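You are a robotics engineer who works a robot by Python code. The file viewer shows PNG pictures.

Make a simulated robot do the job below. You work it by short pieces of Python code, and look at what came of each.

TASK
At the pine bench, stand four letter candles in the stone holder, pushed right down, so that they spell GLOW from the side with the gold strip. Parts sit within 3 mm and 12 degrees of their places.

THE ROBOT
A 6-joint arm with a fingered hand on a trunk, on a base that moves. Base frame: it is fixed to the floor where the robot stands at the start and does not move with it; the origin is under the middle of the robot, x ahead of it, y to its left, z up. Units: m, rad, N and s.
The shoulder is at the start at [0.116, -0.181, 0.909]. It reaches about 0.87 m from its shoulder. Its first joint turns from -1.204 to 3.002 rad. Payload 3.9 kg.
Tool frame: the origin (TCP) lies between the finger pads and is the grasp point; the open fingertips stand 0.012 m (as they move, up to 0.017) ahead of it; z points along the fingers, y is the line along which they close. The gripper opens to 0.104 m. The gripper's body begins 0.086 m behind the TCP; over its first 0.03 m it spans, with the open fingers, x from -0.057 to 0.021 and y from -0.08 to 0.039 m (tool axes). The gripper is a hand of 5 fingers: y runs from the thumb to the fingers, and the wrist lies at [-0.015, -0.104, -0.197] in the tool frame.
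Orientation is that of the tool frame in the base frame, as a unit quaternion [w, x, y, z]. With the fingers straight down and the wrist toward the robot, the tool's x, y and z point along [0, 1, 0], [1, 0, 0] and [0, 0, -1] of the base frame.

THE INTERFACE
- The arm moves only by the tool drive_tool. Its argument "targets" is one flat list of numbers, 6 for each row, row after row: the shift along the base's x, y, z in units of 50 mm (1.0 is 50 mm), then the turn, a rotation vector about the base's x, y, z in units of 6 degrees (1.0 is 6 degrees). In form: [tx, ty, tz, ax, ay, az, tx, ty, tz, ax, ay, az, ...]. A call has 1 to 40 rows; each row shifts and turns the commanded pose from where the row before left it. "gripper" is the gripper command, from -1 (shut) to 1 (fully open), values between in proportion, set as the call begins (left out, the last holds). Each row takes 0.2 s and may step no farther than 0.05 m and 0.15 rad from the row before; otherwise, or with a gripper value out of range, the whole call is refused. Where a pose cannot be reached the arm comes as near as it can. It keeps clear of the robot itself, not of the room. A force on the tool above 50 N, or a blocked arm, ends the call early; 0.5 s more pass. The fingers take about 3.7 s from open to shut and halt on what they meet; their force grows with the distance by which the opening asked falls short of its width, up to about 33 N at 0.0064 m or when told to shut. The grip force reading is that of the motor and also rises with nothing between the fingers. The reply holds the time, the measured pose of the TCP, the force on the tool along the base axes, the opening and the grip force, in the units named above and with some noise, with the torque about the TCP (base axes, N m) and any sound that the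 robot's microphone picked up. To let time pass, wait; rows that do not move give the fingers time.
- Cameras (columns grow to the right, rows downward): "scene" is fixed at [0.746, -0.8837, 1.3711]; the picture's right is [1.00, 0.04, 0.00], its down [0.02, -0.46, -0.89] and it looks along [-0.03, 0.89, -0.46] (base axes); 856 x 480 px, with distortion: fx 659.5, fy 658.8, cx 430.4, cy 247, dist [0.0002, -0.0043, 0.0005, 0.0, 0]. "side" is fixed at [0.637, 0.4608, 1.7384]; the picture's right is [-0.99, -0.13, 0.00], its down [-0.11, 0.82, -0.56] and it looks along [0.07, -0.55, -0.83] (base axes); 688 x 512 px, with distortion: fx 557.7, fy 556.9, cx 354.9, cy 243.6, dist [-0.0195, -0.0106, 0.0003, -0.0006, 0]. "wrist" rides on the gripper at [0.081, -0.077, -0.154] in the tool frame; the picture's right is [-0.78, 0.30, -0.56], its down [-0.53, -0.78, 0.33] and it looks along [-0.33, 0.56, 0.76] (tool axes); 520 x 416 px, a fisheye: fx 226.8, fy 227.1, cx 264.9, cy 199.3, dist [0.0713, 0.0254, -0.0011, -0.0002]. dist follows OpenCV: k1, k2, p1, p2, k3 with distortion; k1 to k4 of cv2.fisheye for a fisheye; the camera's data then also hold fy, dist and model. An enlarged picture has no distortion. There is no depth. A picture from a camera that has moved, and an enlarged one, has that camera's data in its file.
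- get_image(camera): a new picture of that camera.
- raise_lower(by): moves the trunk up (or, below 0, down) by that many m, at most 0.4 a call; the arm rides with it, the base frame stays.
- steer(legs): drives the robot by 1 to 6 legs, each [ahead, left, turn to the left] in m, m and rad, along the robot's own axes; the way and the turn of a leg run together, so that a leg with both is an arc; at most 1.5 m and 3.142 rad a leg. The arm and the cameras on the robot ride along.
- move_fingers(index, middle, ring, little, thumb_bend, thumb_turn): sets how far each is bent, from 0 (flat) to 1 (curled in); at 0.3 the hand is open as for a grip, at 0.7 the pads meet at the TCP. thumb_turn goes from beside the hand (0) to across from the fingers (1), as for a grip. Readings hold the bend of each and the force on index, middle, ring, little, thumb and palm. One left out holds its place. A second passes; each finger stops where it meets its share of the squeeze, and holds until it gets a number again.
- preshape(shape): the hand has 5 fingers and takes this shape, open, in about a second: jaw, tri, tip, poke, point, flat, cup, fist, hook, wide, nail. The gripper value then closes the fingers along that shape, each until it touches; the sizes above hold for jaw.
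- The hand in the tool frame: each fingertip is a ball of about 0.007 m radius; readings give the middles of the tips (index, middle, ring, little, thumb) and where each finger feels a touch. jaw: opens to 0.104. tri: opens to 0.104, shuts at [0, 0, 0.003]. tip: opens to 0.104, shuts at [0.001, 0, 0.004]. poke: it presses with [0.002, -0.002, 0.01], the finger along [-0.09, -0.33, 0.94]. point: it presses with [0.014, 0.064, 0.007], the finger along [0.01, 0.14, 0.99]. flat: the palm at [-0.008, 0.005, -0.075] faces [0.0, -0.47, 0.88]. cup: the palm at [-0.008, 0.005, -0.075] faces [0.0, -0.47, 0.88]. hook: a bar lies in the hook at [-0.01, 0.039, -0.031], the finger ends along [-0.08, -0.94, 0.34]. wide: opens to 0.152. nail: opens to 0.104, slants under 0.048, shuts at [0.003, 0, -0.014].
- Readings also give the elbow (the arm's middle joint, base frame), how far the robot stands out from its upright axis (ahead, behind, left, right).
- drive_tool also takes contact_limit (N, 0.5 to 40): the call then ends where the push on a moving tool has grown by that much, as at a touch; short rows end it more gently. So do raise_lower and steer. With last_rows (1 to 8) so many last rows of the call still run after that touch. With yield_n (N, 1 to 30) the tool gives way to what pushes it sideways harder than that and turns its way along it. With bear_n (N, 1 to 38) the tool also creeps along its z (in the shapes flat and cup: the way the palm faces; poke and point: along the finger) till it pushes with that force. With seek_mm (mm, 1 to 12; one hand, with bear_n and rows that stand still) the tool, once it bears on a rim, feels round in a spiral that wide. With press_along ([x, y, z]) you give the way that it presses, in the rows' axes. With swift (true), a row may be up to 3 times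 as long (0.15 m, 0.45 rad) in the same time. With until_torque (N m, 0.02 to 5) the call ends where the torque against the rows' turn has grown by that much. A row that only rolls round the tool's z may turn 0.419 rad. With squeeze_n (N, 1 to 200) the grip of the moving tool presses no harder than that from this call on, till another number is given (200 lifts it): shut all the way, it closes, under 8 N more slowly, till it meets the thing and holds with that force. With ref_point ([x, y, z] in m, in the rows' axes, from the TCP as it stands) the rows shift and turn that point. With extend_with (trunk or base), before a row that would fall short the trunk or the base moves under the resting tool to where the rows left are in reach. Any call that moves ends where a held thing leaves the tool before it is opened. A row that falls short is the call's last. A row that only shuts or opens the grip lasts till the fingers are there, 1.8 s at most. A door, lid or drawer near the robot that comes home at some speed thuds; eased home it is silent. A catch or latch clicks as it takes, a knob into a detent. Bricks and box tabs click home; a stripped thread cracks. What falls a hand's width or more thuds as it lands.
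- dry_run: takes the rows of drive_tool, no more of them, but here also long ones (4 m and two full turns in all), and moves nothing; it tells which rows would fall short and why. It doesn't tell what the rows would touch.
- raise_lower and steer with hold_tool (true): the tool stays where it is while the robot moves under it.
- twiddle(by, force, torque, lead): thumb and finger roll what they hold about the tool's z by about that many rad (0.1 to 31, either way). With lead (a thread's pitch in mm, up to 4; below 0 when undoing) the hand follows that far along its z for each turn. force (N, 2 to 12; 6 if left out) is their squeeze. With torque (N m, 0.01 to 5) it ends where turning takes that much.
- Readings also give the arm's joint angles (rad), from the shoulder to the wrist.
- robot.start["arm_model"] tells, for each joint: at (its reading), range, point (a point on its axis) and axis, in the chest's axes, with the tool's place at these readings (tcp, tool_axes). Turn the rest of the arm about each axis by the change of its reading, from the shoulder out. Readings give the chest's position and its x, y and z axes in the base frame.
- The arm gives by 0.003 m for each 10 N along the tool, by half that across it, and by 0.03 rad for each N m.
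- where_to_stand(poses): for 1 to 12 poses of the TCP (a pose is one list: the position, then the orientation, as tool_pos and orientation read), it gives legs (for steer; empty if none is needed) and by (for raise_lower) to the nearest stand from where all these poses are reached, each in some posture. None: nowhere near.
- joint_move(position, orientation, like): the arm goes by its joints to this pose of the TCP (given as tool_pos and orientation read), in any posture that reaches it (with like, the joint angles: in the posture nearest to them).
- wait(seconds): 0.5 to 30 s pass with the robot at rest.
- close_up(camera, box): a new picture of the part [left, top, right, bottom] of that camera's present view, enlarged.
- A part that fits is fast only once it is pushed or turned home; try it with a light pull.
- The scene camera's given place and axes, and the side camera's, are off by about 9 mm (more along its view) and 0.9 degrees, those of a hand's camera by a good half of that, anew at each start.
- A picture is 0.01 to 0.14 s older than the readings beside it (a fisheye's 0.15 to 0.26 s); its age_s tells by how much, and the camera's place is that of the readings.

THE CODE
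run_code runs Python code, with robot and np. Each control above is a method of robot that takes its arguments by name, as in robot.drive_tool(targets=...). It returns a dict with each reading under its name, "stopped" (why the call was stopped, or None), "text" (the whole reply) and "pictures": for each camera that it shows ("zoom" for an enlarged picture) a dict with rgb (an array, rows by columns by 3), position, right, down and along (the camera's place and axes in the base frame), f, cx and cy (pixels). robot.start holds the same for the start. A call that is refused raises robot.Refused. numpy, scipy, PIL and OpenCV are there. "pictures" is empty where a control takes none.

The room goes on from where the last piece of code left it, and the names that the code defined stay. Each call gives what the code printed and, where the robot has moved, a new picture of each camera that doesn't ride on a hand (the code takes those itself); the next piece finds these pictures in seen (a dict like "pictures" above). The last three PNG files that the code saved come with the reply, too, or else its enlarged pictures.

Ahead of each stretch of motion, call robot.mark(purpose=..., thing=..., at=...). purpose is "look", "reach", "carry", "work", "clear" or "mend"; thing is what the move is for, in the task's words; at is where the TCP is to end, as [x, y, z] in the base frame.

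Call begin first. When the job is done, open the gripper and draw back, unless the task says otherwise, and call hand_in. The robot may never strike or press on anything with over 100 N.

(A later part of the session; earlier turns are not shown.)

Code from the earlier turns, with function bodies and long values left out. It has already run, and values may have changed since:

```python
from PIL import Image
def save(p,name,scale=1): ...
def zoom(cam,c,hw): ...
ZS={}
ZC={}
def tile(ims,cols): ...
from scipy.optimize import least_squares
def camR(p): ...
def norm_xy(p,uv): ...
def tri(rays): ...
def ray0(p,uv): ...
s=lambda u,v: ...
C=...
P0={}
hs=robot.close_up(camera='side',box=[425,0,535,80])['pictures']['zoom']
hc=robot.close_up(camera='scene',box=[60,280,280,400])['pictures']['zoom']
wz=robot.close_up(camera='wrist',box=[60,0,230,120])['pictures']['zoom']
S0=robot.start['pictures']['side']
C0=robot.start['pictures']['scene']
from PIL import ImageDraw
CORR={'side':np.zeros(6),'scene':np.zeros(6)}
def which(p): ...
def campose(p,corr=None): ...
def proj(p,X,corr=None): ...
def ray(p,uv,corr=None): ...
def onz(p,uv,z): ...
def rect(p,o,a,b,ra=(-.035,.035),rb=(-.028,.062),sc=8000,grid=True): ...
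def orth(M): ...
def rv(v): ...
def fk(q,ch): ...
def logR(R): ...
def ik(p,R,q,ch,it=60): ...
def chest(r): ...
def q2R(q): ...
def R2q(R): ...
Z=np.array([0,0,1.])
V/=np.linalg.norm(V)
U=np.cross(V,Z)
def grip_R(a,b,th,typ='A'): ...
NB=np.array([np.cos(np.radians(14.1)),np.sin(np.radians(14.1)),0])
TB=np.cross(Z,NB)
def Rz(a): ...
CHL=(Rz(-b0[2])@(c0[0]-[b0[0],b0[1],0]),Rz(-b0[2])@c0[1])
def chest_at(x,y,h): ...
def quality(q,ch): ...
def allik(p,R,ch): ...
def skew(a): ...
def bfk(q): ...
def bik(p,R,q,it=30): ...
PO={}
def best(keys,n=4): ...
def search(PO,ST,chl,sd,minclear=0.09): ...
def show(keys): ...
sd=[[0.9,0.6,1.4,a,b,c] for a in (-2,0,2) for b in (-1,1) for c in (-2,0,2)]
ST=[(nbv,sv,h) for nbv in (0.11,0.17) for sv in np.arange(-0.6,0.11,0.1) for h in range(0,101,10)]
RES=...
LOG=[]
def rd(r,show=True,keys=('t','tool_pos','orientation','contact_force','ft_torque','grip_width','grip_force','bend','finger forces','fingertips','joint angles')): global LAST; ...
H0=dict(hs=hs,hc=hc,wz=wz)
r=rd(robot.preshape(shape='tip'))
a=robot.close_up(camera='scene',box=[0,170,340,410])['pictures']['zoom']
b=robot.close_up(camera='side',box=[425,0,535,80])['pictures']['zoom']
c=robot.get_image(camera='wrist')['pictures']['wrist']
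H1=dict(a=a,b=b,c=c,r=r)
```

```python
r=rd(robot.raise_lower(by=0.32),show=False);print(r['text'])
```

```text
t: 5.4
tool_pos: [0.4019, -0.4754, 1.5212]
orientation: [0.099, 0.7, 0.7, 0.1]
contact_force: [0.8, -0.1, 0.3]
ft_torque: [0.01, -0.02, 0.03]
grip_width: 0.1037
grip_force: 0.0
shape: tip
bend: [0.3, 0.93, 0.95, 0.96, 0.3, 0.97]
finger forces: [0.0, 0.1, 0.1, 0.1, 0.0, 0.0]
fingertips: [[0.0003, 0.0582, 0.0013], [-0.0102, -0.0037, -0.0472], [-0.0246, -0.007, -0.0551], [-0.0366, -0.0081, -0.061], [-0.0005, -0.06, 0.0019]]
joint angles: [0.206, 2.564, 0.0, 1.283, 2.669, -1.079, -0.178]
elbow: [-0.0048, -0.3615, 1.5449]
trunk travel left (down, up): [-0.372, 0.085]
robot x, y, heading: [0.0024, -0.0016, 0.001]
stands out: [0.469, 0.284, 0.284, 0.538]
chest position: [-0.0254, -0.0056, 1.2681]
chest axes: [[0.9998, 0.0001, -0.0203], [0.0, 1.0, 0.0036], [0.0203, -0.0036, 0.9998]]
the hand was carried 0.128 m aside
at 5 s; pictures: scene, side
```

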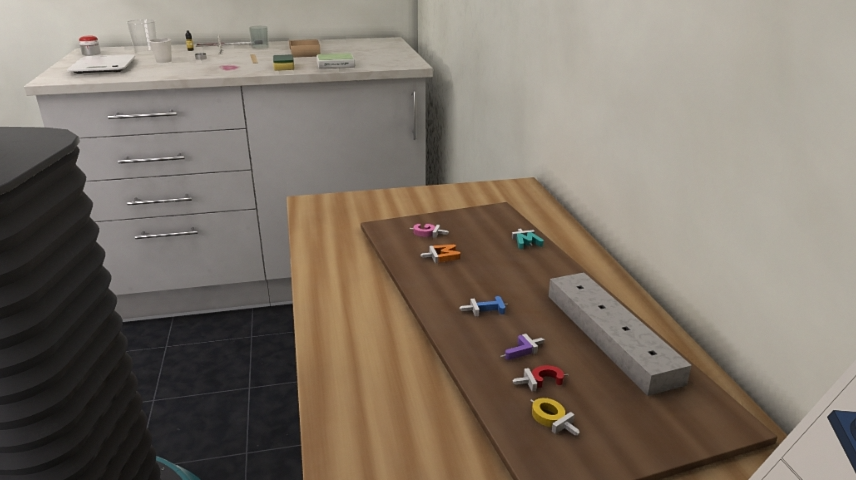

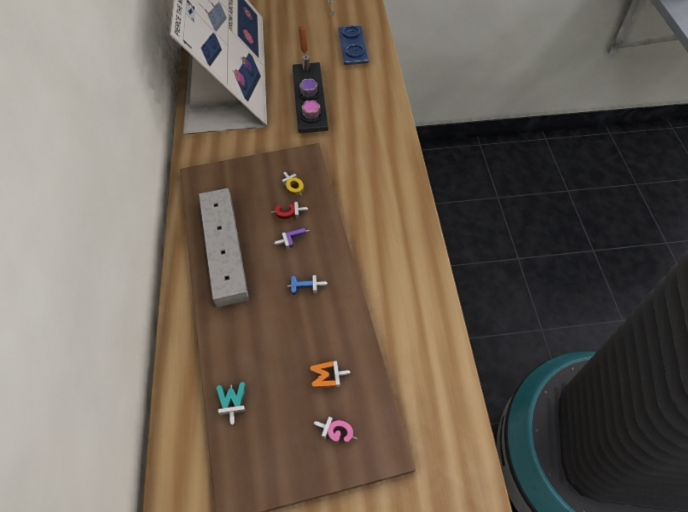

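```python
def upd_chl(r):
    global CHL
    b0=r['robot x, y, heading'];c0=chest(r);CHL=(Rz(-b0[2])@(c0[0]-[b0[0],b0[1],0]),Rz(-b0[2])@c0[1])
upd_chl(r)
PO['tmp4']=(P0['h4']+0.03*Z,grip_R(U,Z,45));PO['piv4']=(P0['h4']+0.03*Z,grip_R(U,Z,120))
PO['tmp2']=(P0['h2']+0.03*Z,grip_R(U,Z,45));PO['piv2']=(P0['h2']+0.03*Z,grip_R(U,Z,120))
PO['s2g1']=(P0['h1']+0.045*Z,grip_R(-V,Z,50))
ST=[(nbv,round(sv,3),h) for nbv in (0.175,) for sv in np.arange(-0.55,-0.14,0.04) for h in range(35,86,5)]
for dz in (0,-0.04):
    RES=search(PO,ST,(CHL[0]+[0,0,dz],CHL[1]),sd);ks=list(PO);show(ks[:9]);show(ks[9:]);best(ks,3);best([k for k in PO if k not in('tmp1','piv1')],3);best([k for k in PO if k not in('pickG','pickW')],3)
```

```text
nb 0.175 pickG        pickL        pickO        pickW        tmp1         tmp3         piv1         piv3         fin1        
  -0.55 ...........  99999999995  22579999999  ...........  ..46788752.  ...36789875  ....1567899  ........346  ..36899986.
  -0.51 ...........  99999999951  44799999999  ...........  .257888631.  ..367899863  ...34789998  ......25678  .057899873.
  -0.47 ..........1  9999999961.  66999999998  ...........  .36788753..  .257899863.  ..257899997  .....467899  .36899885..
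  -0.43 ........257  999999961..  69999999984  .........35  .46777651..  .478998741.  .2578999984  ...25689999  .57899861..
  -0.39 ......35789  99999962...  8999999984.  .......2578  .4677764...  367899862..  1578999986.  ..457899998  15788874...
  -0.35 ...13457999  9999972....  999999983..  ......46899  .3566653...  468898740..  478999997..  .2579999997  15778762...
  -0.31 ..035878999  999983.....  99999983...  ....1578999  .0456542...  46888754...  689999971..  2579999997.  .4677640...
  -0.27 ..147978999  999851.....  9999983....  ...36899999  ..1444421..  46788762...  78999984...  5799999984.  .356653....
  -0.23 .1367679999  99972......  999984.....  ..468999998  ...023311..  36777640...  7999997....  789999996..  .045543....
  -0.19 02544589999  9995.......  99984......  .4689999985  ...........  25666530...  7999985....  89999996...  ..034321...
  -0.15 22214799999  9973.......  9995.......  36899999862  ...........  .3555531...  789986.....  89999981...  ....12210..
nb 0.175 fin2         finO         finW         tmp4         piv4         tmp2         piv2         s2g1        
  -0.55 ...46899986  .......2577  ..257899987  ....3678987  ..........2  ..257898752  ......35688  ...25899999
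  -0.51 ..468999971  .....057889  .3689999985  ...36899986  ........155  .057898863.  ....0567899  ..468999999
  -0.47 .268999983.  ....4689999  47899999863  ..368999864  .......5578  .467898741.  ...34689999  .5799999996
  -0.43 .57899985..  ..268999998  78999999731  .3689999740  .....367899  057888753..  ..357899998  57999999986
  -0.39 267999872..  .4789999996  8999999741.  1578999852.  ...05689999  257888640..  .2579999986  7999999995.
  -0.35 46899874...  57999999982  9999998502.  468999863..  ..347899999  25788764...  2579999997.  999999996..
  -0.31 46888862...  8999999995.  999998622..  578999741..  .2579999997  25677752...  578999997..  999999984..
  -0.27 4678875....  9999999972.  99998642...  67899864...  25799999984  .4666641...  689999984..  99999996...
  -0.23 2567763....  9999999920.  99997611...  67888751...  5799999996.  .2456531...  79999996...  9999996....
  -0.19 .456652....  999999965..  9999842....  5788864....  799999997..  ..24443.1..  8999997....  9999984....
  -0.15 .145542....  99999993...  999972.....  4677763....  89999997...  ...022211..  8999984....  999996.....
['pickG', 'pickL', 'pickO', 'pickW', 'tmp1', 'tmp3', 'piv1', 'piv3', 'fin1', 'fin2', 'finO', 'finW', 'tmp4', 'piv4', 'tmp2', 'piv2', 's2g1']
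    [ 0.18 -0.27 55.  ] 0.98
    [ 0.18 -0.31 60.  ] 0.79
    [ 0.18 -0.27 50.  ] 0.68
['pickG', 'pickL', 'pickO', 'pickW', 'tmp3', 'piv3', 'fin1', 'fin2', 'finO', 'finW', 'tmp4', 'piv4', 'tmp2', 'piv2', 's2g1']
    [ 0.18 -0.27 55.  ] 1.13
    [ 0.18 -0.23 50.  ] 1.04
    [ 0.18 -0.31 60.  ] 0.79
['pickL', 'pickO', 'tmp1', 'tmp3', 'piv1', 'piv3', 'fin1', 'fin2', 'finO', 'finW', 'tmp4', 'piv4', 'tmp2', 'piv2', 's2g1']
    [ 0.18 -0.35 55.  ] 1.38
    [ 0.18 -0.35 60.  ] 1.35
    [ 0.18 -0.43 65.  ] 1.33
nb 0.175 pickG        pickL        pickO        pickW        tmp1         tmp3         piv1         piv3         fin1        
  -0.55 ...........  99999999972  45479..1.99  ...........  .468999740.  ..368999974  ....4679999  .......2667  .157999983.
  -0.51 ...........  9999999983.  666.....997  ...........  257899861..  .3689999850  ..246899998  .....056789  .47899985..
  -0.47 .........25  999999983..  85.....9972  ..........4  36899874...  2579999971.  .1478999986  ....4578999  268999971..
  -0.43 .......3578  99999983...  5.....9972.  ........467  46888863...  478999973..  .578999997.  ..036899999  46899984...
  -0.39 ....0346899  9999994....  ..0..9971..  ......25789  4678874....  68999985...  478999997..  .2478999997  47899860...
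  -0.35 ...14676999  999994.....  0...9971...  .....478999  3677763....  68999961...  689999984..  05799999984  4688874....
  -0.31 ...25897990  99995......  ...9971....  ...25799999  1566652....  7899975....  79999996...  5799999995.  4678762....
  -0.27 ..13686891.  99972......  ..9981.....  ..368999998  .355542....  7899863....  8999997....  799999996..  3567650....
  -0.23 .025656.0..  9994.......  .9982......  .4689999995  ..24432....  6788741....  9999984....  89999997...  .45654.....
  -0.19 .24424.....  9960.......  9994.......  47899999960  ...022200..  577764.....  999997.....  99999984...  .034430....
  -0.15 12.03.....9  994........  995........  6899999972.  ...........  456653.....  999983.....  9999996....  ...2321....
nb 0.175 fin2         finO         finW         tmp4         piv4         tmp2         piv2         s2g1        
  -0.55 ..368999982  ......25799  .2689999998  ...26899997  .........05  .268999975.  .....266899  ..057999997
  -0.51 .268999984.  .....579999  46899999996  ..368999985  ........557  0578999850.  ....4579999  .3689999986
  -0.47 057999996..  ...47899999  69999999962  .3689999962  ......46789  468999962..  ..146899998  47999999975
  -0.43 468999972..  .2689999997  8999999973.  3689999974.  ....2568999  57899974...  .2478999996  7999999996.
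  -0.39 57999985...  47899999997  999999983..  579999985..  ...45799999  57899863...  0579999997.  999999998..
  -0.35 68999960...  79999999983  999999842..  689999850..  .2468999998  6789874....  5799999984.  999999995..
  -0.31 6899974....  9999999994.  99999950...  79999972...  15799999996  5788863....  789999995..  99999995...
  -0.27 6788862....  999999997..  9999962....  8999985....  5799999997.  4677752....  89999996...  9999997....
  -0.23 577775.....  999999995..  999974.....  8999973....  799999997..  3566641....  9999998....  9999984....
  -0.19 466664.....  99999993...  999971.....  7899851....  899999983..  .355531....  9999995....  999995.....
  -0.15 145553.....  9999997....  99995......  788874.....  99999995...  ..24431....  999997.....  99997......
['pickG', 'pickL', 'pickO', 'pickW', 'tmp1', 'tmp3', 'piv1', 'piv3', 'fin1', 'fin2', 'finO', 'finW', 'tmp4', 'piv4', 'tmp2', 'piv2', 's2g1']
    [ 0.18 -0.31 55.  ] 1.05
    [ 0.18 -0.35 60.  ] 0.95
    [ 0.18 -0.23 50.  ] 0.86
['pickG', 'pickL', 'pickO', 'pickW', 'tmp3', 'piv3', 'fin1', 'fin2', 'finO', 'finW', 'tmp4', 'piv4', 'tmp2', 'piv2', 's2g1']
    [ 0.18 -0.31 55.  ] 1.05
    [ 0.18 -0.35 60.  ] 0.95
    [ 0.18 -0.23 50.  ] 0.88
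['pickL', 'pickO', 'tmp1', 'tmp3', 'piv1', 'piv3', 'fin1', 'fin2', 'finO', 'finW', 'tmp4', 'piv4', 'tmp2', 'piv2', 's2g1']
    [ 0.18 -0.35 55.  ] 1.51
    [ 0.18 -0.39 60.  ] 1.47
    [ 0.18 -0.31 50.  ] 1.39
at 5 s; pictures: none, as the robot has not moved
```

```python
B=0.175*NB-0.28*TB;print(B);CHS=chest_at(B[0],B[1],np.radians(55))
def sols(p,R,ch):
    pl=ch[1].T@(p-ch[0]);Rl=ch[1].T@R
    q,e,sv,mg,pts=bik(np.tile(pl,(len(sd),1)),np.tile(Rl,(len(sd),1,1)),np.array(sd,float),40)
    out=[]
    for i in range(len(q)):
        if e[i]<5e-4 and not any(np.abs(q[i]-o[0]).max()<0.05 for o in out): out.append((q[i],sv[i],mg[i],pts[i]@ch[1].T+ch[0]))
    return out
for k,(p,R) in PO.items():
    for q,sv,mg,pts in sols(p,R,CHS): print(k,q.round(2),round(sv,3),round(mg,2),'elbow',pts[2].round(2),'w',pts[4].round(2))
```

```text
[ 0.2379 -0.2289  0.    ]
pickG [ 0.5  -0.36  0.94 -1.05 -0.7  -0.09] 0.083 0.04 elbow [ 0.4  -0.12  1.01] w [0.55 0.14 0.98]
pickG [ 0.47 -0.2   1.28  2.52  0.86  2.65] 0.117 0.21 elbow [ 0.44 -0.15  0.99] w [0.55 0.14 0.98]
pickL [-0.44  0.99  1.88  1.   -0.32 -1.15] 0.056 0.64 elbow [ 0.59 -0.53  1.09] w [ 0.76 -0.29  0.98]
pickL [-0.38  0.96  1.49 -1.12  0.36  0.89] 0.061 0.77 elbow [ 0.59 -0.52  1.08] w [ 0.76 -0.29  0.98]
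pickO [-0.33  0.64  1.8  -0.38 -1.11  0.42] 0.124 0.72 elbow [ 0.52 -0.49  1.01] w [ 0.7  -0.24  0.98]
pickW [ 0.84  0.3   0.51 -2.7   0.57 -2.7 ] 0.044 0.16 elbow [ 0.62 -0.18  1.08] w [0.81 0.05 1.  ]
pickW [ 0.83  0.1   0.64  0.06 -0.65  0.78] 0.056 0.51 elbow [ 0.57 -0.13  1.06] w [0.81 0.05 1.  ]
tmp1 [ 0.33  1.    0.9   1.76 -0.86 -0.06] 0.053 0.86 elbow [ 0.67 -0.42  1.11] w [ 0.97 -0.36  1.02]
tmp1 [ 0.47  0.9   0.35 -1.19  0.98  2.52] 0.037 0.32 elbow [ 0.67 -0.38  1.1 ] w [ 0.97 -0.36  1.02]
tmp3 [ 0.28  0.83  1.23  1.33 -0.75  0.37] 0.083 1.2 elbow [ 0.64 -0.4   1.06] w [ 0.92 -0.25  1.02]
tmp3 [ 0.35  0.81  0.76 -1.4   0.77  2.88] 0.081 0.12 elbow [ 0.65 -0.38  1.06] w [ 0.92 -0.25  1.02]
piv1 [ 0.45  0.55  1.19 -0.19 -1.22  0.28] 0.109 0.79 elbow [ 0.62 -0.31  1.02] w [ 0.88 -0.14  1.07]
piv3 [ 0.61  0.3   1.07 -0.45 -1.26  0.32] 0.11 0.7 elbow [ 0.59 -0.22  1.02] w [ 0.83 -0.04  1.07]
fin1 [ 0.35  0.99  1.09  1.54 -1.09 -1.72] 0.067 0.91 elbow [ 0.67 -0.41  1.1 ] w [ 0.97 -0.31  1.07]
fin1 [ 0.46  0.94  0.59 -1.47  1.14  0.93] 0.061 0.55 elbow [ 0.67 -0.39  1.1 ] w [ 0.97 -0.31  1.07]
fin2 [ 0.44  0.89  0.75 -1.57  1.08  1.09] 0.08 0.71 elbow [ 0.67 -0.38  1.09] w [ 0.94 -0.26  1.07]
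fin2 [ 0.36  0.9   1.23  1.38 -1.08 -1.56] 0.083 0.93 elbow [ 0.66 -0.4   1.08] w [ 0.94 -0.26  1.07]
finO [ 0.46  0.24  1.13 -0.73 -1.34  2.42] 0.122 0.58 elbow [ 0.55 -0.24  0.99] w [ 0.78 -0.04  1.02]
finO [ 0.44  0.47  1.39  2.66  1.51 -0.91] 0.132 0.2 elbow [ 0.6  -0.29  1.01] w [ 0.78 -0.04  1.02]
finW [ 0.15  0.62  1.55  0.9  -0.55 -1.54] 0.091 0.96 elbow [ 0.59 -0.38  1.  ] w [ 0.83 -0.18  1.  ]
finW [ 0.19  0.69  1.15 -1.51  0.47  0.84] 0.073 1.09 elbow [ 0.61 -0.39  1.02] w [ 0.83 -0.18  1.  ]
tmp4 [ 0.34  0.7   1.29  1.1  -0.78  0.49] 0.093 1.1 elbow [ 0.63 -0.36  1.04] w [ 0.9  -0.2   1.02]
piv4 [ 0.7   0.19  0.95 -0.57 -1.25  0.38] 0.102 0.59 elbow [ 0.57 -0.17  1.03] w [0.81 0.02 1.07]
piv4 [ 0.68  0.41  1.16  2.81  1.38 -2.95] 0.113 0.05 elbow [ 0.62 -0.23  1.05] w [0.81 0.02 1.07]
tmp2 [ 0.27  0.94  1.11  1.57 -0.76  0.17] 0.071 1.08 elbow [ 0.65 -0.42  1.08] w [ 0.94 -0.31  1.02]
tmp2 [ 0.36  0.87  0.62 -1.25  0.85  2.72] 0.066 0.28 elbow [ 0.66 -0.39  1.08] w [ 0.94 -0.31  1.02]
piv2 [ 0.53  0.42  1.15 -0.32 -1.25  0.29] 0.113 0.75 elbow [ 0.6  -0.26  1.02] w [ 0.85 -0.09  1.07]
s2g1 [ 0.34  0.51  1.28 -0.4  -1.39  2.29] 0.121 0.61 elbow [ 0.59 -0.32  1.  ] w [ 0.84 -0.14  1.04]
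at 5 s; pictures: none, as the robot has not moved
```

```python
ch=chest_at(0.0,0.0,np.radians(55))
for q,sv,mg,pts in sols(*PO['pickG'],ch): print(q.round(2),round(sv,3),round(mg,2),'elbow',pts[2].round(2))
r=rd(robot.steer(legs=[[0.0,0.0,0.96]]),show=False);print(r['text'])
```

```text
[ 0.33  0.29  1.3  -0.07 -0.7  -0.61] 0.122 0.69 elbow [ 0.3  -0.05  0.97]
[ 0.33  0.56  1.25 -2.85  0.67  2.4 ] 0.097 0.02 elbow [ 0.37 -0.1   1.01]
t: 8.4
tool_pos: [0.6189, 0.0579, 1.5231]
orientation: [0.04, 0.295, 0.945, 0.134]
contact_force: [0.5, 0.6, -0.1]
ft_torque: [0.04, 0.04, 0.01]
grip_width: 0.1037
grip_force: 0.0
shape: tip
bend: [0.3, 0.93, 0.95, 0.96, 0.3, 0.97]
finger forces: [0.1, 0.0, 0.0, 0.0, 0.0, 0.1]
fingertips: [[0.0003, 0.0582, 0.0013], [-0.0102, -0.0037, -0.0472], [-0.0246, -0.007, -0.0551], [-0.0366, -0.0081, -0.061], [-0.0005, -0.06, 0.0019]]
joint angles: [0.206, 2.566, 0.0, 1.281, 2.67, -1.08, -0.18]
elbow: [0.2911, -0.2122, 1.5462]
trunk travel left (down, up): [-0.372, 0.085]
robot x, y, heading: [0.0015, 0.0028, 0.96]
stands out: [0.468, 0.309, 0.287, 0.538]
chest position: [-0.0103, -0.0234, 1.2689]
chest axes: [[0.5701, 0.8213, -0.0199], [-0.8214, 0.5703, 0.0036], [0.0143, 0.0143, 0.9998]]
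at 8 s; pictures: scene, side
```

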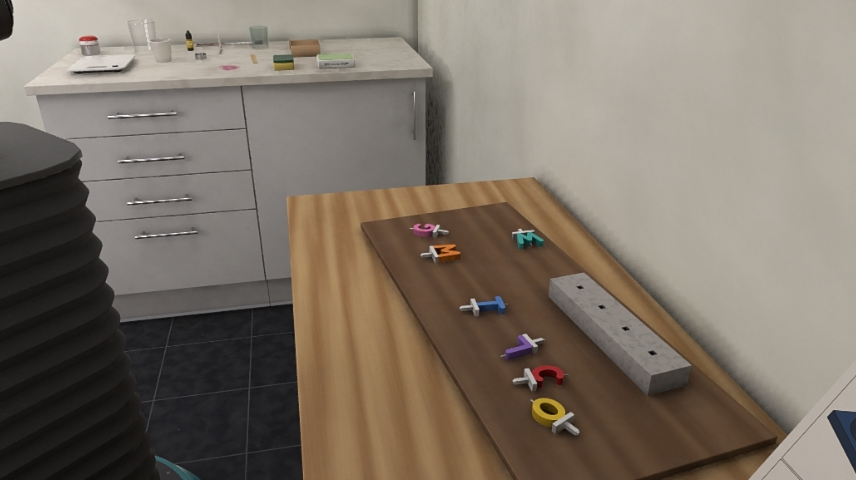

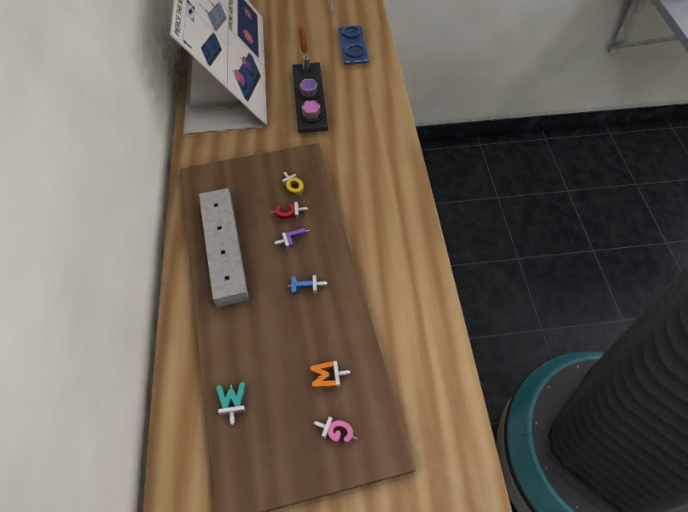

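```python
upd_chl(r)
p,R=PO['pickG'];p=p+0.13*Z
so=[s_ for s_ in sols(p,R,chest(r)) if s_[0][4]<0];print([(s_[0].round(2),s_[1]) for s_ in so])
q=so[0][0];like=[float(x) for x in [q[0],q[1],0,q[2],q[3],q[4],q[5]]]
try:
    r=rd(robot.joint_move(position=[float(x) for x in p],orientation=R2q(R),like=like),show=False);print(r['text'])
except robot.Refused as e: print('refused',e)
```

```text
[(array([ 0.39,  0.38,  1.64,  0.04, -1.09, -0.64]), np.float64(0.15125870402792777))]
t: 14.2
tool_pos: [0.6951, 0.2196, 0.9645]
orientation: [0.38, 0.097, 0.919, -0.039]
contact_force: [1.3, -0.5, -0.3]
ft_torque: [-0.02, 0.02, -0.01]
grip_width: 0.1037
grip_force: 0.1
shape: tip
bend: [0.3, 0.93, 0.95, 0.96, 0.3, 0.97]
finger forces: [0.0, 0.0, 0.0, 0.0, 0.1, 0.1]
fingertips: [[0.0003, 0.0582, 0.0013], [-0.0102, -0.0037, -0.0472], [-0.0246, -0.007, -0.0551], [-0.0366, -0.0081, -0.061], [-0.0005, -0.06, 0.0019]]
joint angles: [0.377, 0.386, 0.0, 1.662, 0.038, -1.103, -0.632]
elbow: [0.3381, -0.0519, 0.9889]
trunk travel left (down, up): [-0.372, 0.085]
robot x, y, heading: [0.0015, 0.0028, 0.96]
stands out: [0.642, 0.309, 0.287, 0.483]
chest position: [-0.0103, -0.021, 1.2693]
chest axes: [[0.5705, 0.8211, -0.0214], [-0.8212, 0.5706, 0.0029], [0.0146, 0.0159, 0.9998]]
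at 14 s; pictures: scene, side
```

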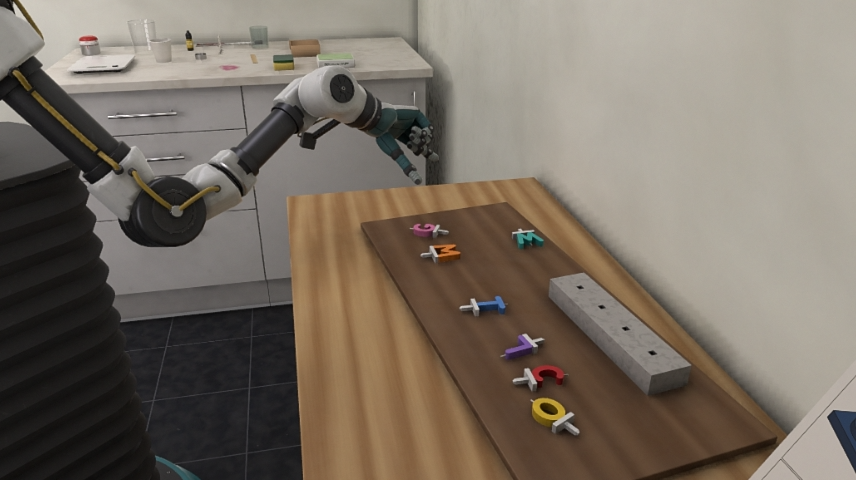

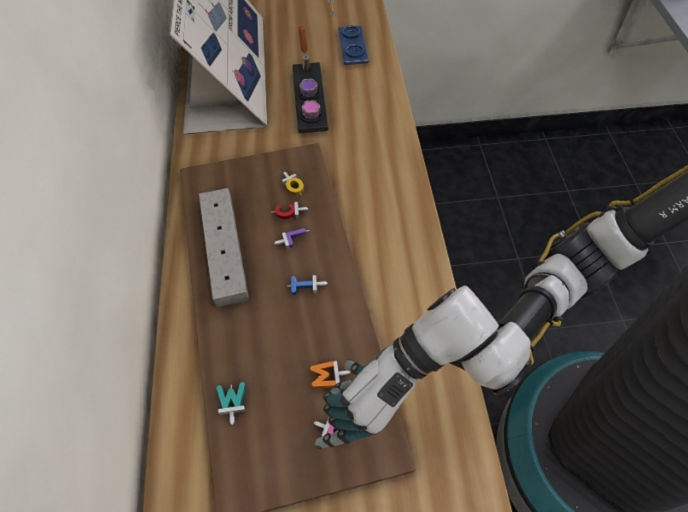

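```python
def pose(r): return np.array(r['tool_pos']),q2R(r['orientation'])
def tips(r):
    p,R=pose(r);return np.array(r['fingertips'])@R.T+p
def zoomat(cam,X,hw):
    base={'side':S0,'scene':C0}.get(cam) or robot.get_image(camera='wrist')['pictures']['wrist']
    c=proj(base,X);H,Wd=base['rgb'].shape[:2];hh=hw*H/Wd
    c=[float(np.clip(c[0],hw,Wd-hw)),float(np.clip(c[1],hh,H-hh))]
    return robot.close_up(camera=cam,box=[c[0]-hw,c[1]-hh,c[0]+hw,c[1]+hh])['pictures']['zoom']
def draw(p,balls=(),lines=(),scale=1,pts=()):
    im=Image.fromarray(p['rgb']);im=im.resize((int(im.width*scale),int(im.height*scale)),Image.LANCZOS);d=ImageDraw.Draw(im)
    o,R=campose(p);f=lambda X:(proj(p,X)+.5)*scale-.5
    for X,rad in balls:
        w=(X-o)/np.linalg.norm(X-o);e1=np.cross(w,R[:,1]);e1/=np.linalg.norm(e1);e2=np.cross(w,e1);t=np.linspace(0,2*np.pi,40)[:,None]
        d.line([tuple(u) for u in f(X+rad*(np.cos(t)*e1+np.sin(t)*e2))],fill=(255,0,0))
    for L in lines: d.line([tuple(u) for u in f(np.array(L))],fill=(0,255,0))
    for X in pts:
        u=f(X);d.line([u[0]-4,u[1],u[0]+4,u[1]],fill=(255,0,0));d.line([u[0],u[1]-4,u[0],u[1]+4],fill=(255,0,0))
    return np.array(im)
T=tips(r);p,R=pose(r)
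a=zoomat('scene',p+R@[0,-0.03,-0.06],80);b=zoomat('side',p+R@[0,-0.0,-0.05],60);c=robot.get_image(camera='wrist')['pictures']['wrist']
H2=dict(a=a,b=b,c=c,r=r)
bl=[(t,0.007) for t in T]
Image.fromarray(draw(a,bl,scale=1.7,pts=[p+R@[0.081,-0.077,-0.154]])).save('a.png');Image.fromarray(draw(b,bl,scale=2)).save('b.png');Image.fromarray(draw(c,bl,scale=2,pts=list(P0.values()))).save('c.png')
```

```text
at 14 s; pictures: a.png, b.png, c.png
```

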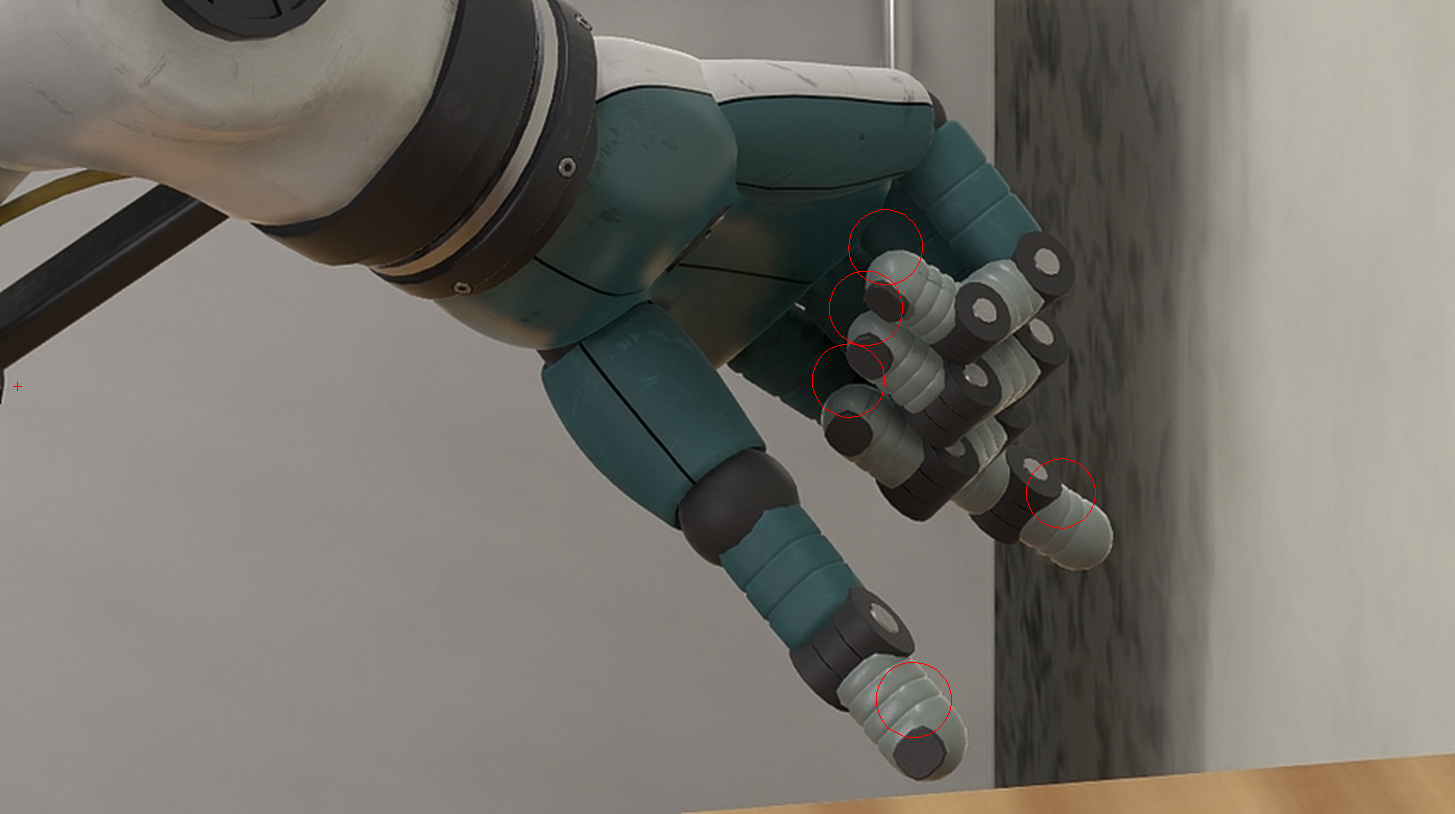

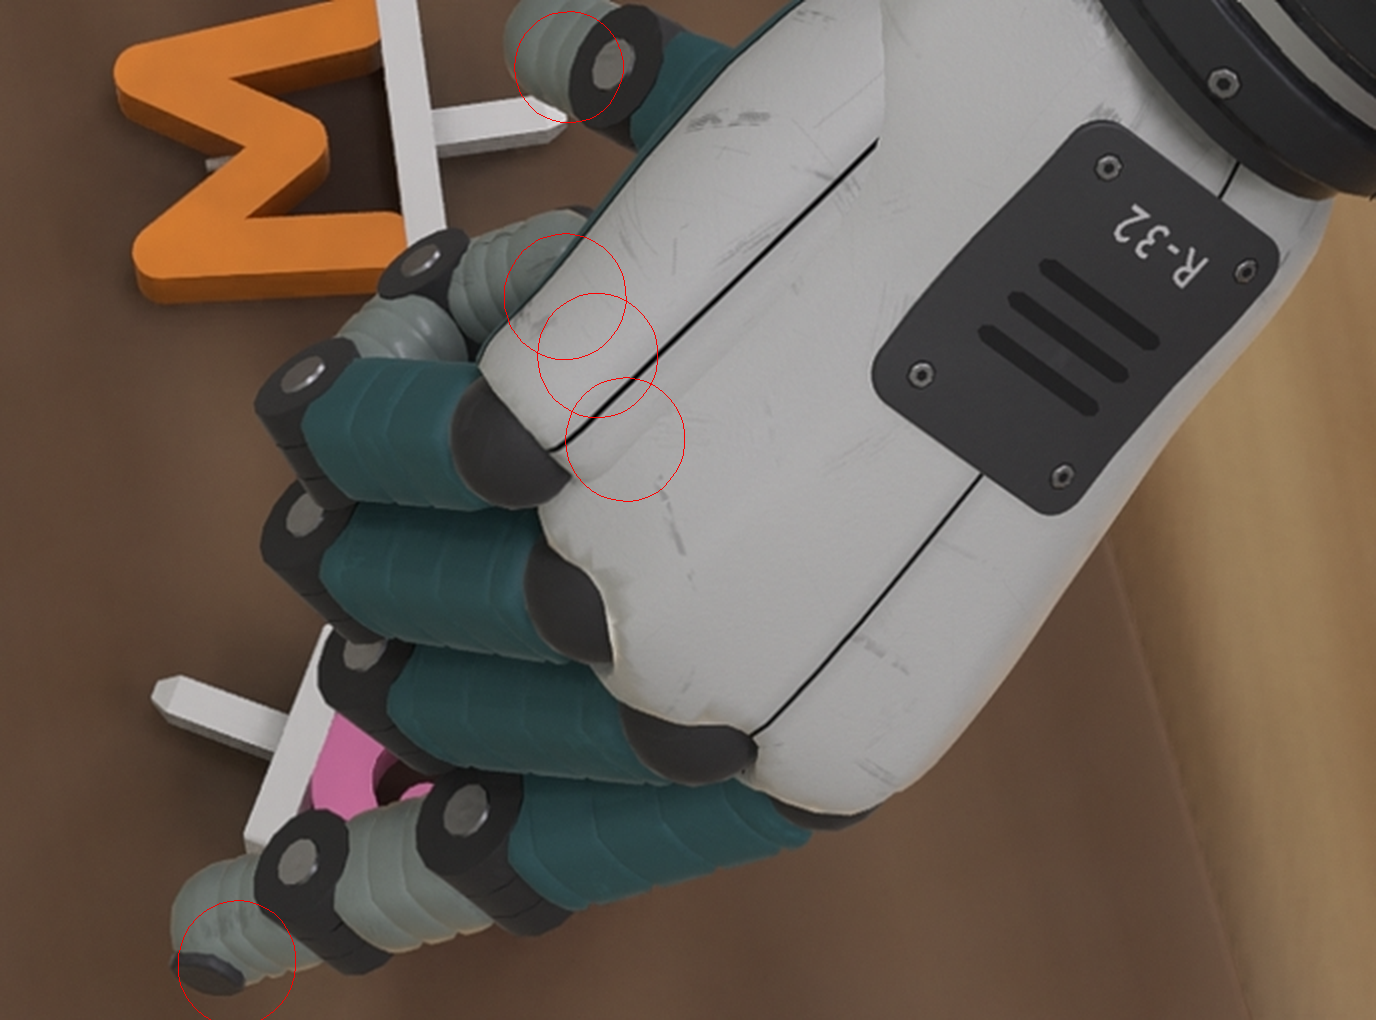

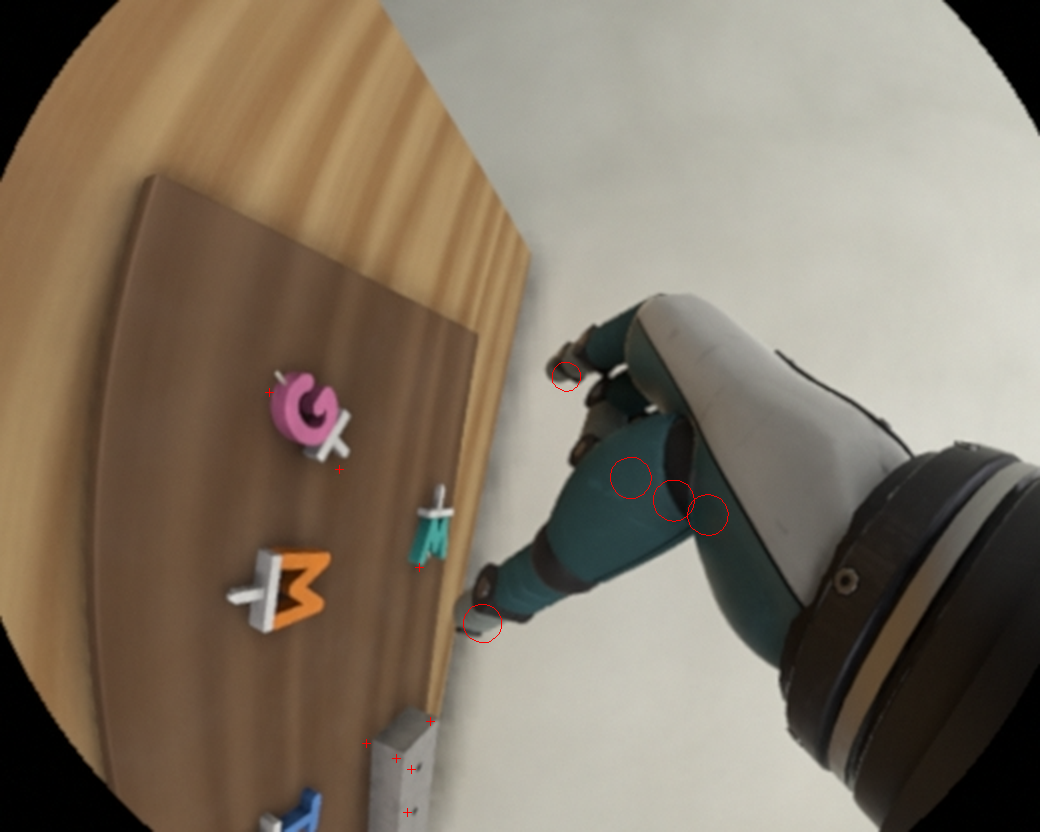

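```python
H2['wg']=robot.close_up(camera='wrist',box=[105,165,305,325])['pictures']['zoom'];save(H2['wg'],'a.png',3)
H2['si']=zoomat('side',T[0],30);H2['st']=zoomat('side',T[4],30)
Image.fromarray(tile([H2['si']['rgb'],H2['st']['rgb']],2)).save('b.png')
H2['ci']=zoomat('scene',(T[0]+T[4])/2-0.008*Z,40);save(H2['ci'],'c.png',1.5)
```

```text
at 14 s; pictures: a.png, b.png, c.png
```

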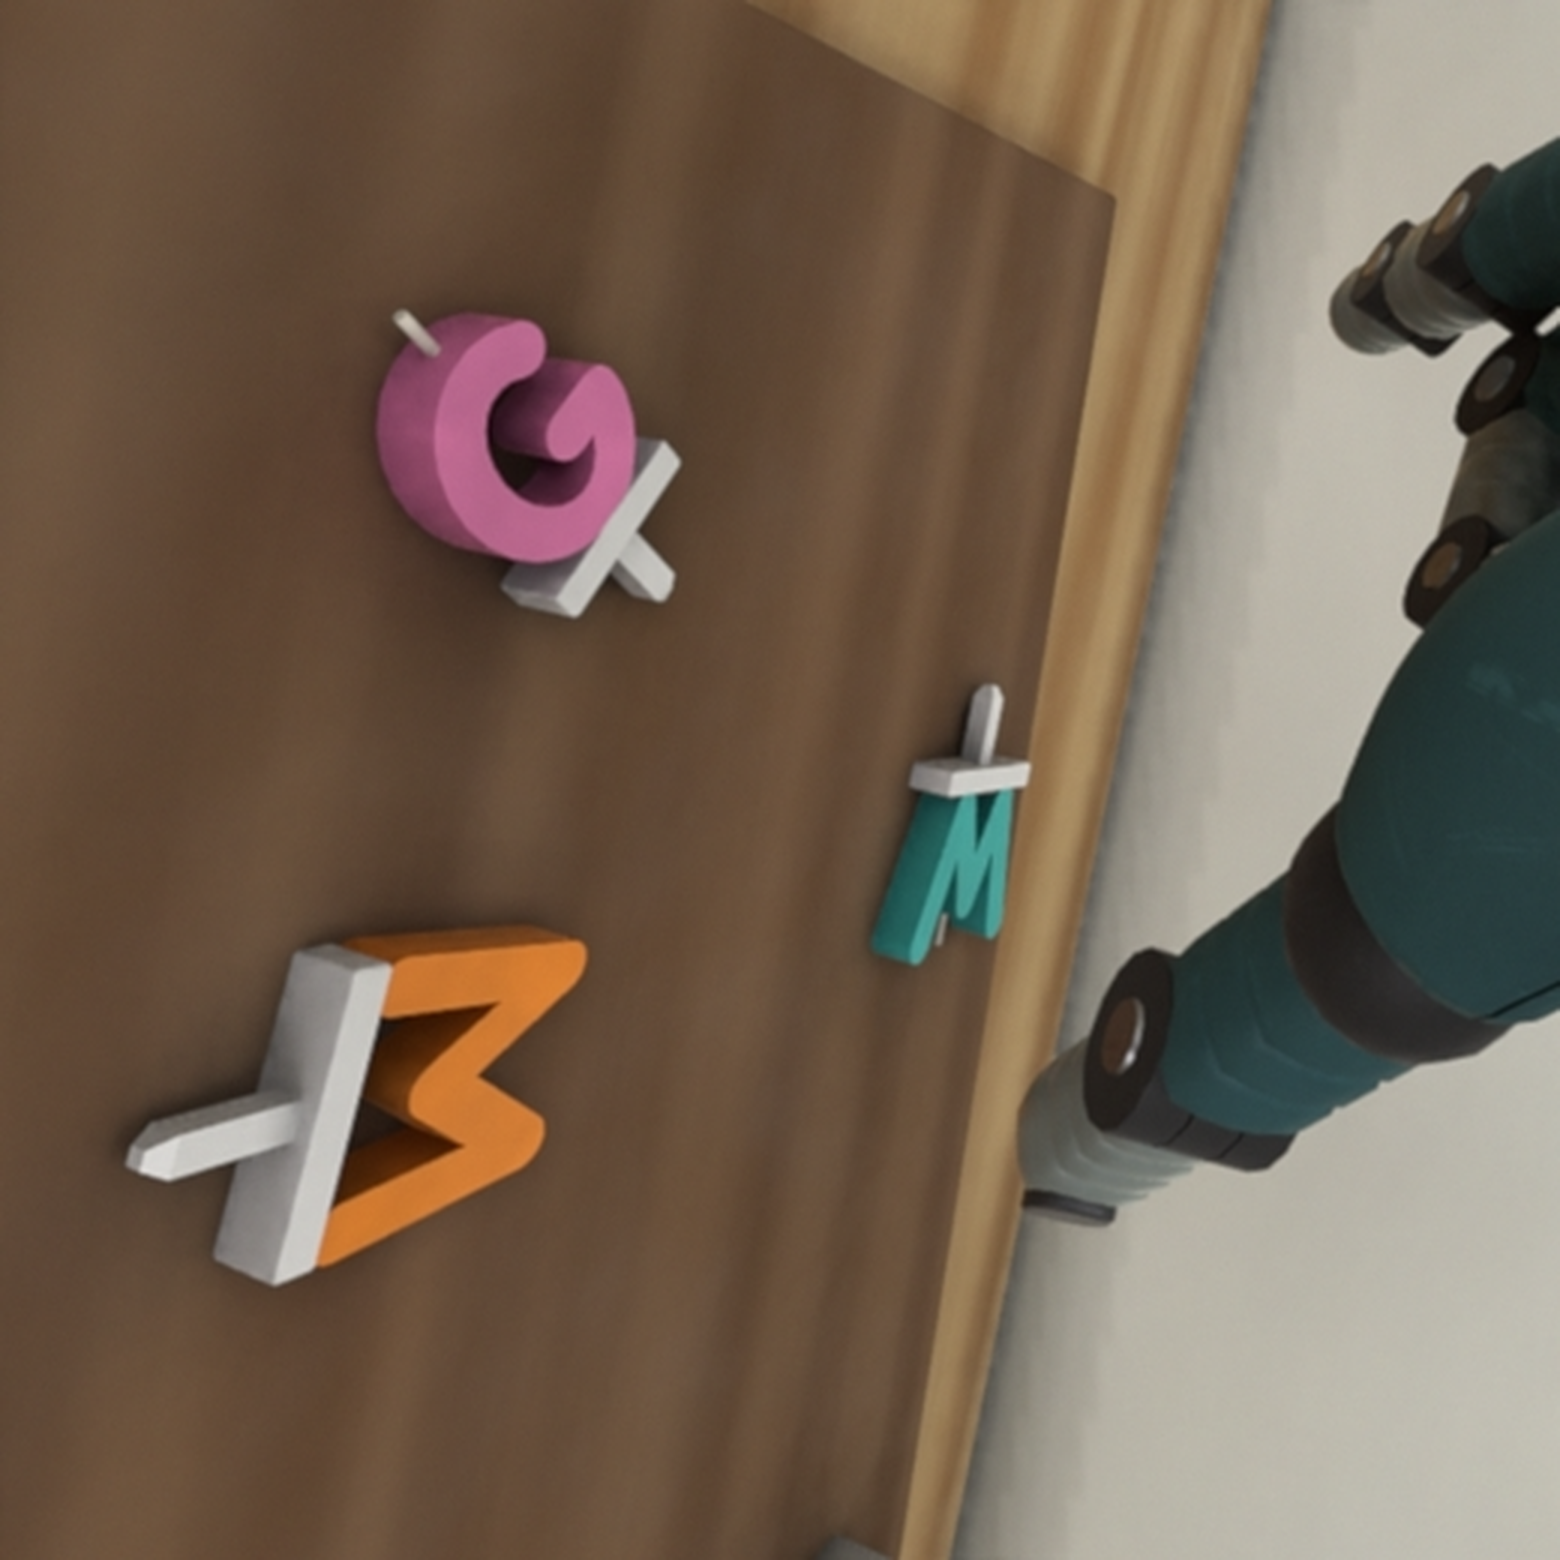

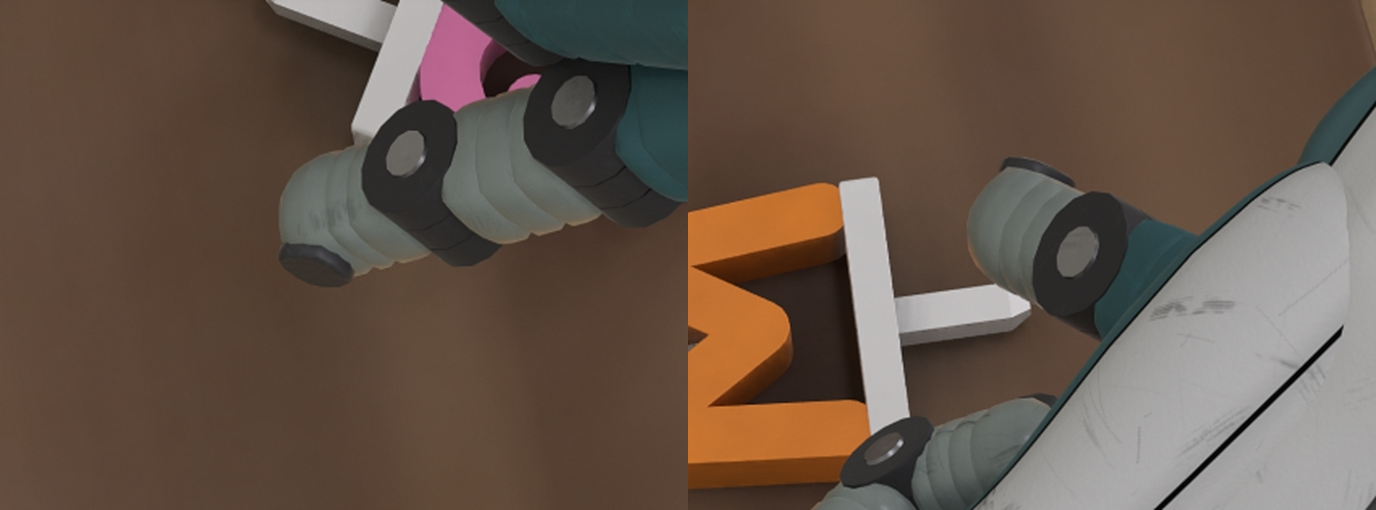

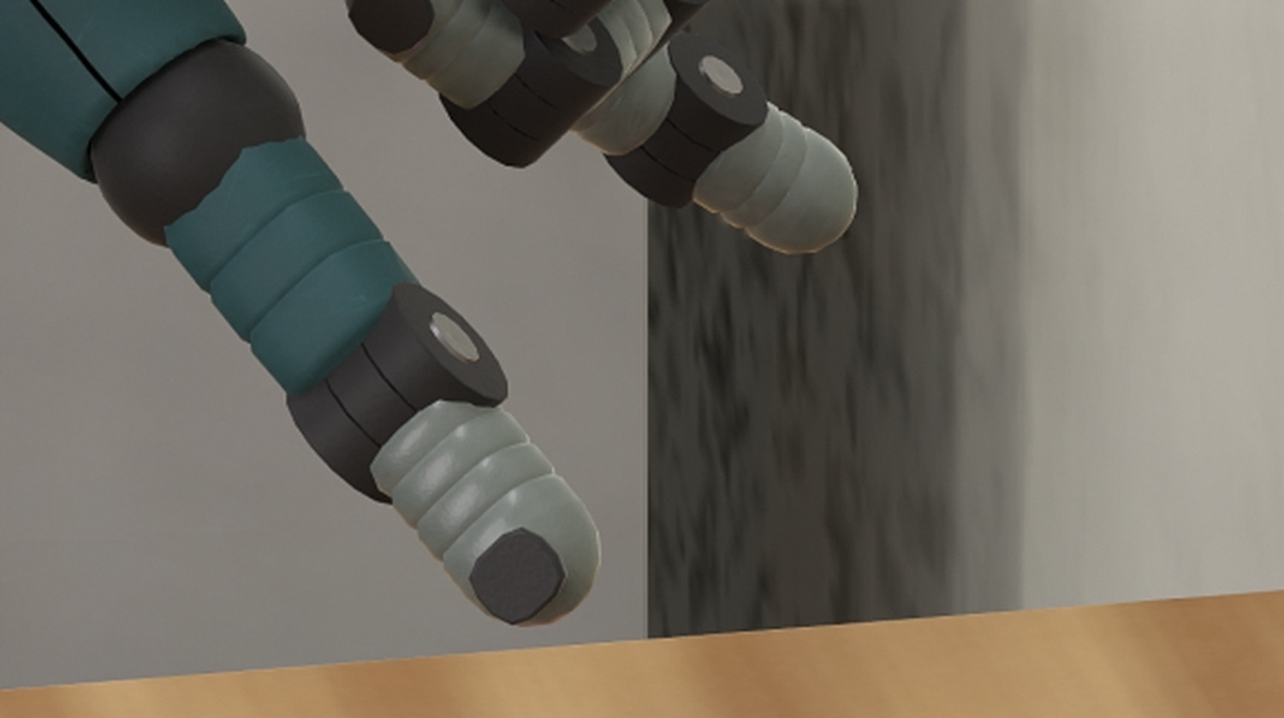

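```python
def sc_(u,v,k): return ((u+.5)/k-.5,(v+.5)/k-.5)
OBS=[]  # (picture, uv, kind, key, poseid, sigma_m)
RP={'0':robot.start,'2':H2['r']}
for k,v in C.items():
    for p_,uv in v: OBS.append((p_,uv,'w',k,None,0.0003))
for k,uv in dict(h4=(507,358),h3=(636,437),h2=(749,505),h1=(849,565),c_far_p=(433,277),c_near_p=(391,329),c_far_m=(913,574),b_near_p=(403,402),Lw=(615,696),Ow=(802,786),Os=(924,812)).items():
    OBS.append((H0['wz'],sc_(*uv,2),'w',k,'0',0.0007))
for k,uv in dict(Gw=(400,317),Ww=(939,943)).items(): OBS.append((H2['wg'],sc_(*uv,3),'w',k,'2',0.0004))
OBS+= [(H2['wg'],sc_(991,686,3),'w','Ws','2',0.0006),(ZS['W'],(1042-688,951-510),'w','Ws',None,0.0003),
 (H2['wg'],sc_(134,1159,3),'w','Ms','2',0.0004),(H2['st'],(1029-688,309),'w','Ms',None,0.0003),(ZC['G'],(370,434),'w','Ms',None,0.0004)]
OBS+=[(H2['ci'],sc_(797,192,1.5),'t',0,'2',0.0005),(H2['ci'],sc_(528,553,1.5),'t',4,'2',0.0005),(H2['si'],(338,211),'t',0,'2',0.0005),(H2['st'],(1033-688,228),'t',4,'2',0.0005),
 (H2['a'],sc_(857,420,1.7),'t',1,'2',0.0008),(H2['a'],sc_(902,287,1.7),'t',3,'2',0.001),
 (H2['wg'],sc_(1374,310,3),'t',0,'2',0.0006),(H2['wg'],sc_(1090,1128,3),'t',4,'2',0.0008),
 (H0['hs'],sc_(175,447,1.5),'t',0,'0',0.0006),(H0['hs'],sc_(743,471,1.5),'t',4,'0',0.0006),(H0['hc'],sc_(178,447,1.5),'t',4,'0',0.0006),(H0['hc'],sc_(1007,600,1.5),'t',2,'0',0.0008)]
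for k,u1,u2 in [('s1',(328,67),(1246,271)),('s2',(272,111),(1108,167)),('s3',(454,145),(1062,476)),('s4',(404,192),(921,374))]:
    OBS+=[(H1['a'],sc_(*u1,1.5),'h',k,'0',0.0004),(H2['b'],sc_(*u2,2),'h',k,'2',0.0004)]
PW=dict(P0);PW['Ws']=np.array([0.867,0.23,0.833]);PW['Ms']=np.array([0.68,0.1,0.833]);PH={k:np.array([-0.01,0,-0.11]) for k in ('s1','s2','s3','s4')}
LEVEL=[['h1','h2','h3','h4','c_far_m','c_near_m','c_near_p','c_far_p'],['Gw','Gs','Lw','Ls','Ow','Os','Ww','Ws','Ms']]
EXTRA=[]
def bundle(verbose=True):
    global CORR,PW,PH
    wk=list(PW);hk=list(PH);pk=list(RP)
    NX=[np.r_[norm_xy(o[0],o[1]),1] for o in OBS];CR=[camR(o[0]) for o in OBS];WH=[which(o[0]) for o in OBS];PS={k:pose(RP[k]) for k in pk}
    def unpack(x):
        c=dict(side=x[0:6],scene=x[6:12],wrist=x[12:18]);i=18
        w={k:x[i+3*j:i+3*j+3] for j,k in enumerate(wk)};i+=3*len(wk)
        h={k:x[i+3*j:i+3*j+3] for j,k in enumerate(hk)};i+=3*len(hk)
        d={k:x[i+6*j:i+6*j+6] for j,k in enumerate(pk)};return c,w,h,d
    def res(x,det=False):
        c,w,h,d=unpack(x);out=[];dR={k:rv(d[k][3:]) for k in pk};cR={k:rv(c[k][3:]) for k in c}
        for (p_,uv,kind,key,pid,sg),nx,R0,cam in zip(OBS,NX,CR,WH):
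            o=np.array(p_['position'])+R0@c[cam][:3];Rc=R0@cR[cam]
            if pid is not None: tp,tR=PS[pid];tp2=tp+d[pid][:3];tR2=dR[pid]@tR
            if cam=='wrist': o=tp2+dR[pid]@(o-tp);Rc=dR[pid]@Rc
            X=w[key] if kind=='w' else tp2+tR2@(h[key] if kind=='h' else np.array(RP[pid]['fingertips'][key]))
            q=Rc.T@(X-o);e=(q[:2]-nx[:2]*q[2])/np.linalg.norm(nx)**.5
            out.append(e/sg)
            if det and np.linalg.norm(e/sg)>1.5: print('  res',cam,kind,key,pid,(e*1000).round(1))
        for k in ('side','scene'): out+=[c[k][:3]/[0.005,0.005,0.008],c[k][3:]/0.009]
        out+=[c['wrist'][:3]/[0.003,0.003,0.005],c['wrist'][3:]/0.006]
        for k in pk: out+=[d[k][:3]/0.0004,d[k][3:]/0.0015]
        for g in LEVEL:
            z=np.array([w[k][2] for k in g]);out.append((z-z.mean())/0.0003)
        for f in EXTRA: out.append(np.atleast_1d(f(w)))
        return np.concatenate(out)
    x0=np.concatenate([CORR['side'],CORR['scene'],CORR['wrist']]+[PW[k] for k in wk]+[PH[k] for k in hk]+[np.zeros(6*len(pk))])
    so=least_squares(res,x0,x_scale=0.001,loss='soft_l1',f_scale=2)
    CORR,PW,PH,d=unpack(so.x);res(so.x,True);sdv=unpack(np.sqrt(np.diag(np.linalg.inv(so.jac.T@so.jac))))
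    if verbose:
        print('cost',so.cost,len(so.fun)-len(so.x));print(CORR);print(d)
        for k in wk: print(k,PW[k],(sdv[1][k]*1000).round(1))
bundle()
```

```text
res side t 4 2 [-0.7 -0.3]
  res scene t 1 2 [ 1.3 -0.2]
  res wrist t 4 2 [-0.4  1.3]
  res side t 0 0 [0.2 1.1]
cost 25.623071546072993 91
{'side': array([ 0.0029, -0.0003, -0.0081, -0.0026, -0.0023,  0.0018]), 'scene': array([-0.0012, -0.0018,  0.0101,  0.0061, -0.0008, -0.0057]), 'wrist': array([ 0.0054,  0.005 ,  0.0016,  0.0061, -0.0131,  0.0044])}
{'0': array([ 0.    , -0.    ,  0.0003,  0.0005, -0.    ,  0.0007]), '2': array([ 0.    , -0.    , -0.0003,  0.0003,  0.0001, -0.001 ])}
h1 [ 1.0027 -0.1751  0.8651] [0.9 0.7 0.7]
h2 [ 0.9806 -0.1215  0.8651] [0.8 0.7 0.7]
h3 [ 0.9586 -0.0679  0.8651] [0.8 0.6 0.7]
h4 [ 0.9367 -0.014   0.865 ] [0.7 0.6 0.7]
c_far_m [ 1.0442 -0.1989  0.8651] [0.9 0.7 0.7]
c_near_m [ 0.9889 -0.2215  0.8652] [0.9 0.7 0.7]
c_near_p [0.895  0.0096 0.8651] [0.7 0.6 0.6]
c_far_p [0.95   0.0321 0.8651] [0.7 0.6 0.7]
b_near_p [0.8948 0.0093 0.8341] [0.7 0.6 0.7]
Gw [0.664  0.2325 0.8395] [0.5 0.6 0.6]
Gs [0.7362 0.2172 0.84  ] [0.6 0.6 0.6]
Lw [ 0.8111 -0.1571  0.8393] [0.6 0.6 0.6]
Ls [ 0.8734 -0.1167  0.8397] [0.7 0.6 0.6]
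Ow [ 0.8436 -0.243   0.8393] [0.7 0.6 0.6]
Os [ 0.8919 -0.2987  0.8396] [0.8 0.7 0.6]
Ww [0.8846 0.1736 0.8395] [0.7 0.6 0.6]
Ws [0.8663 0.2366 0.8395] [0.7 0.7 0.6]
Ms [0.6901 0.125  0.8393] [0.5 0.5 0.6]
at 14 s; pictures: none, as the robot has not moved
```

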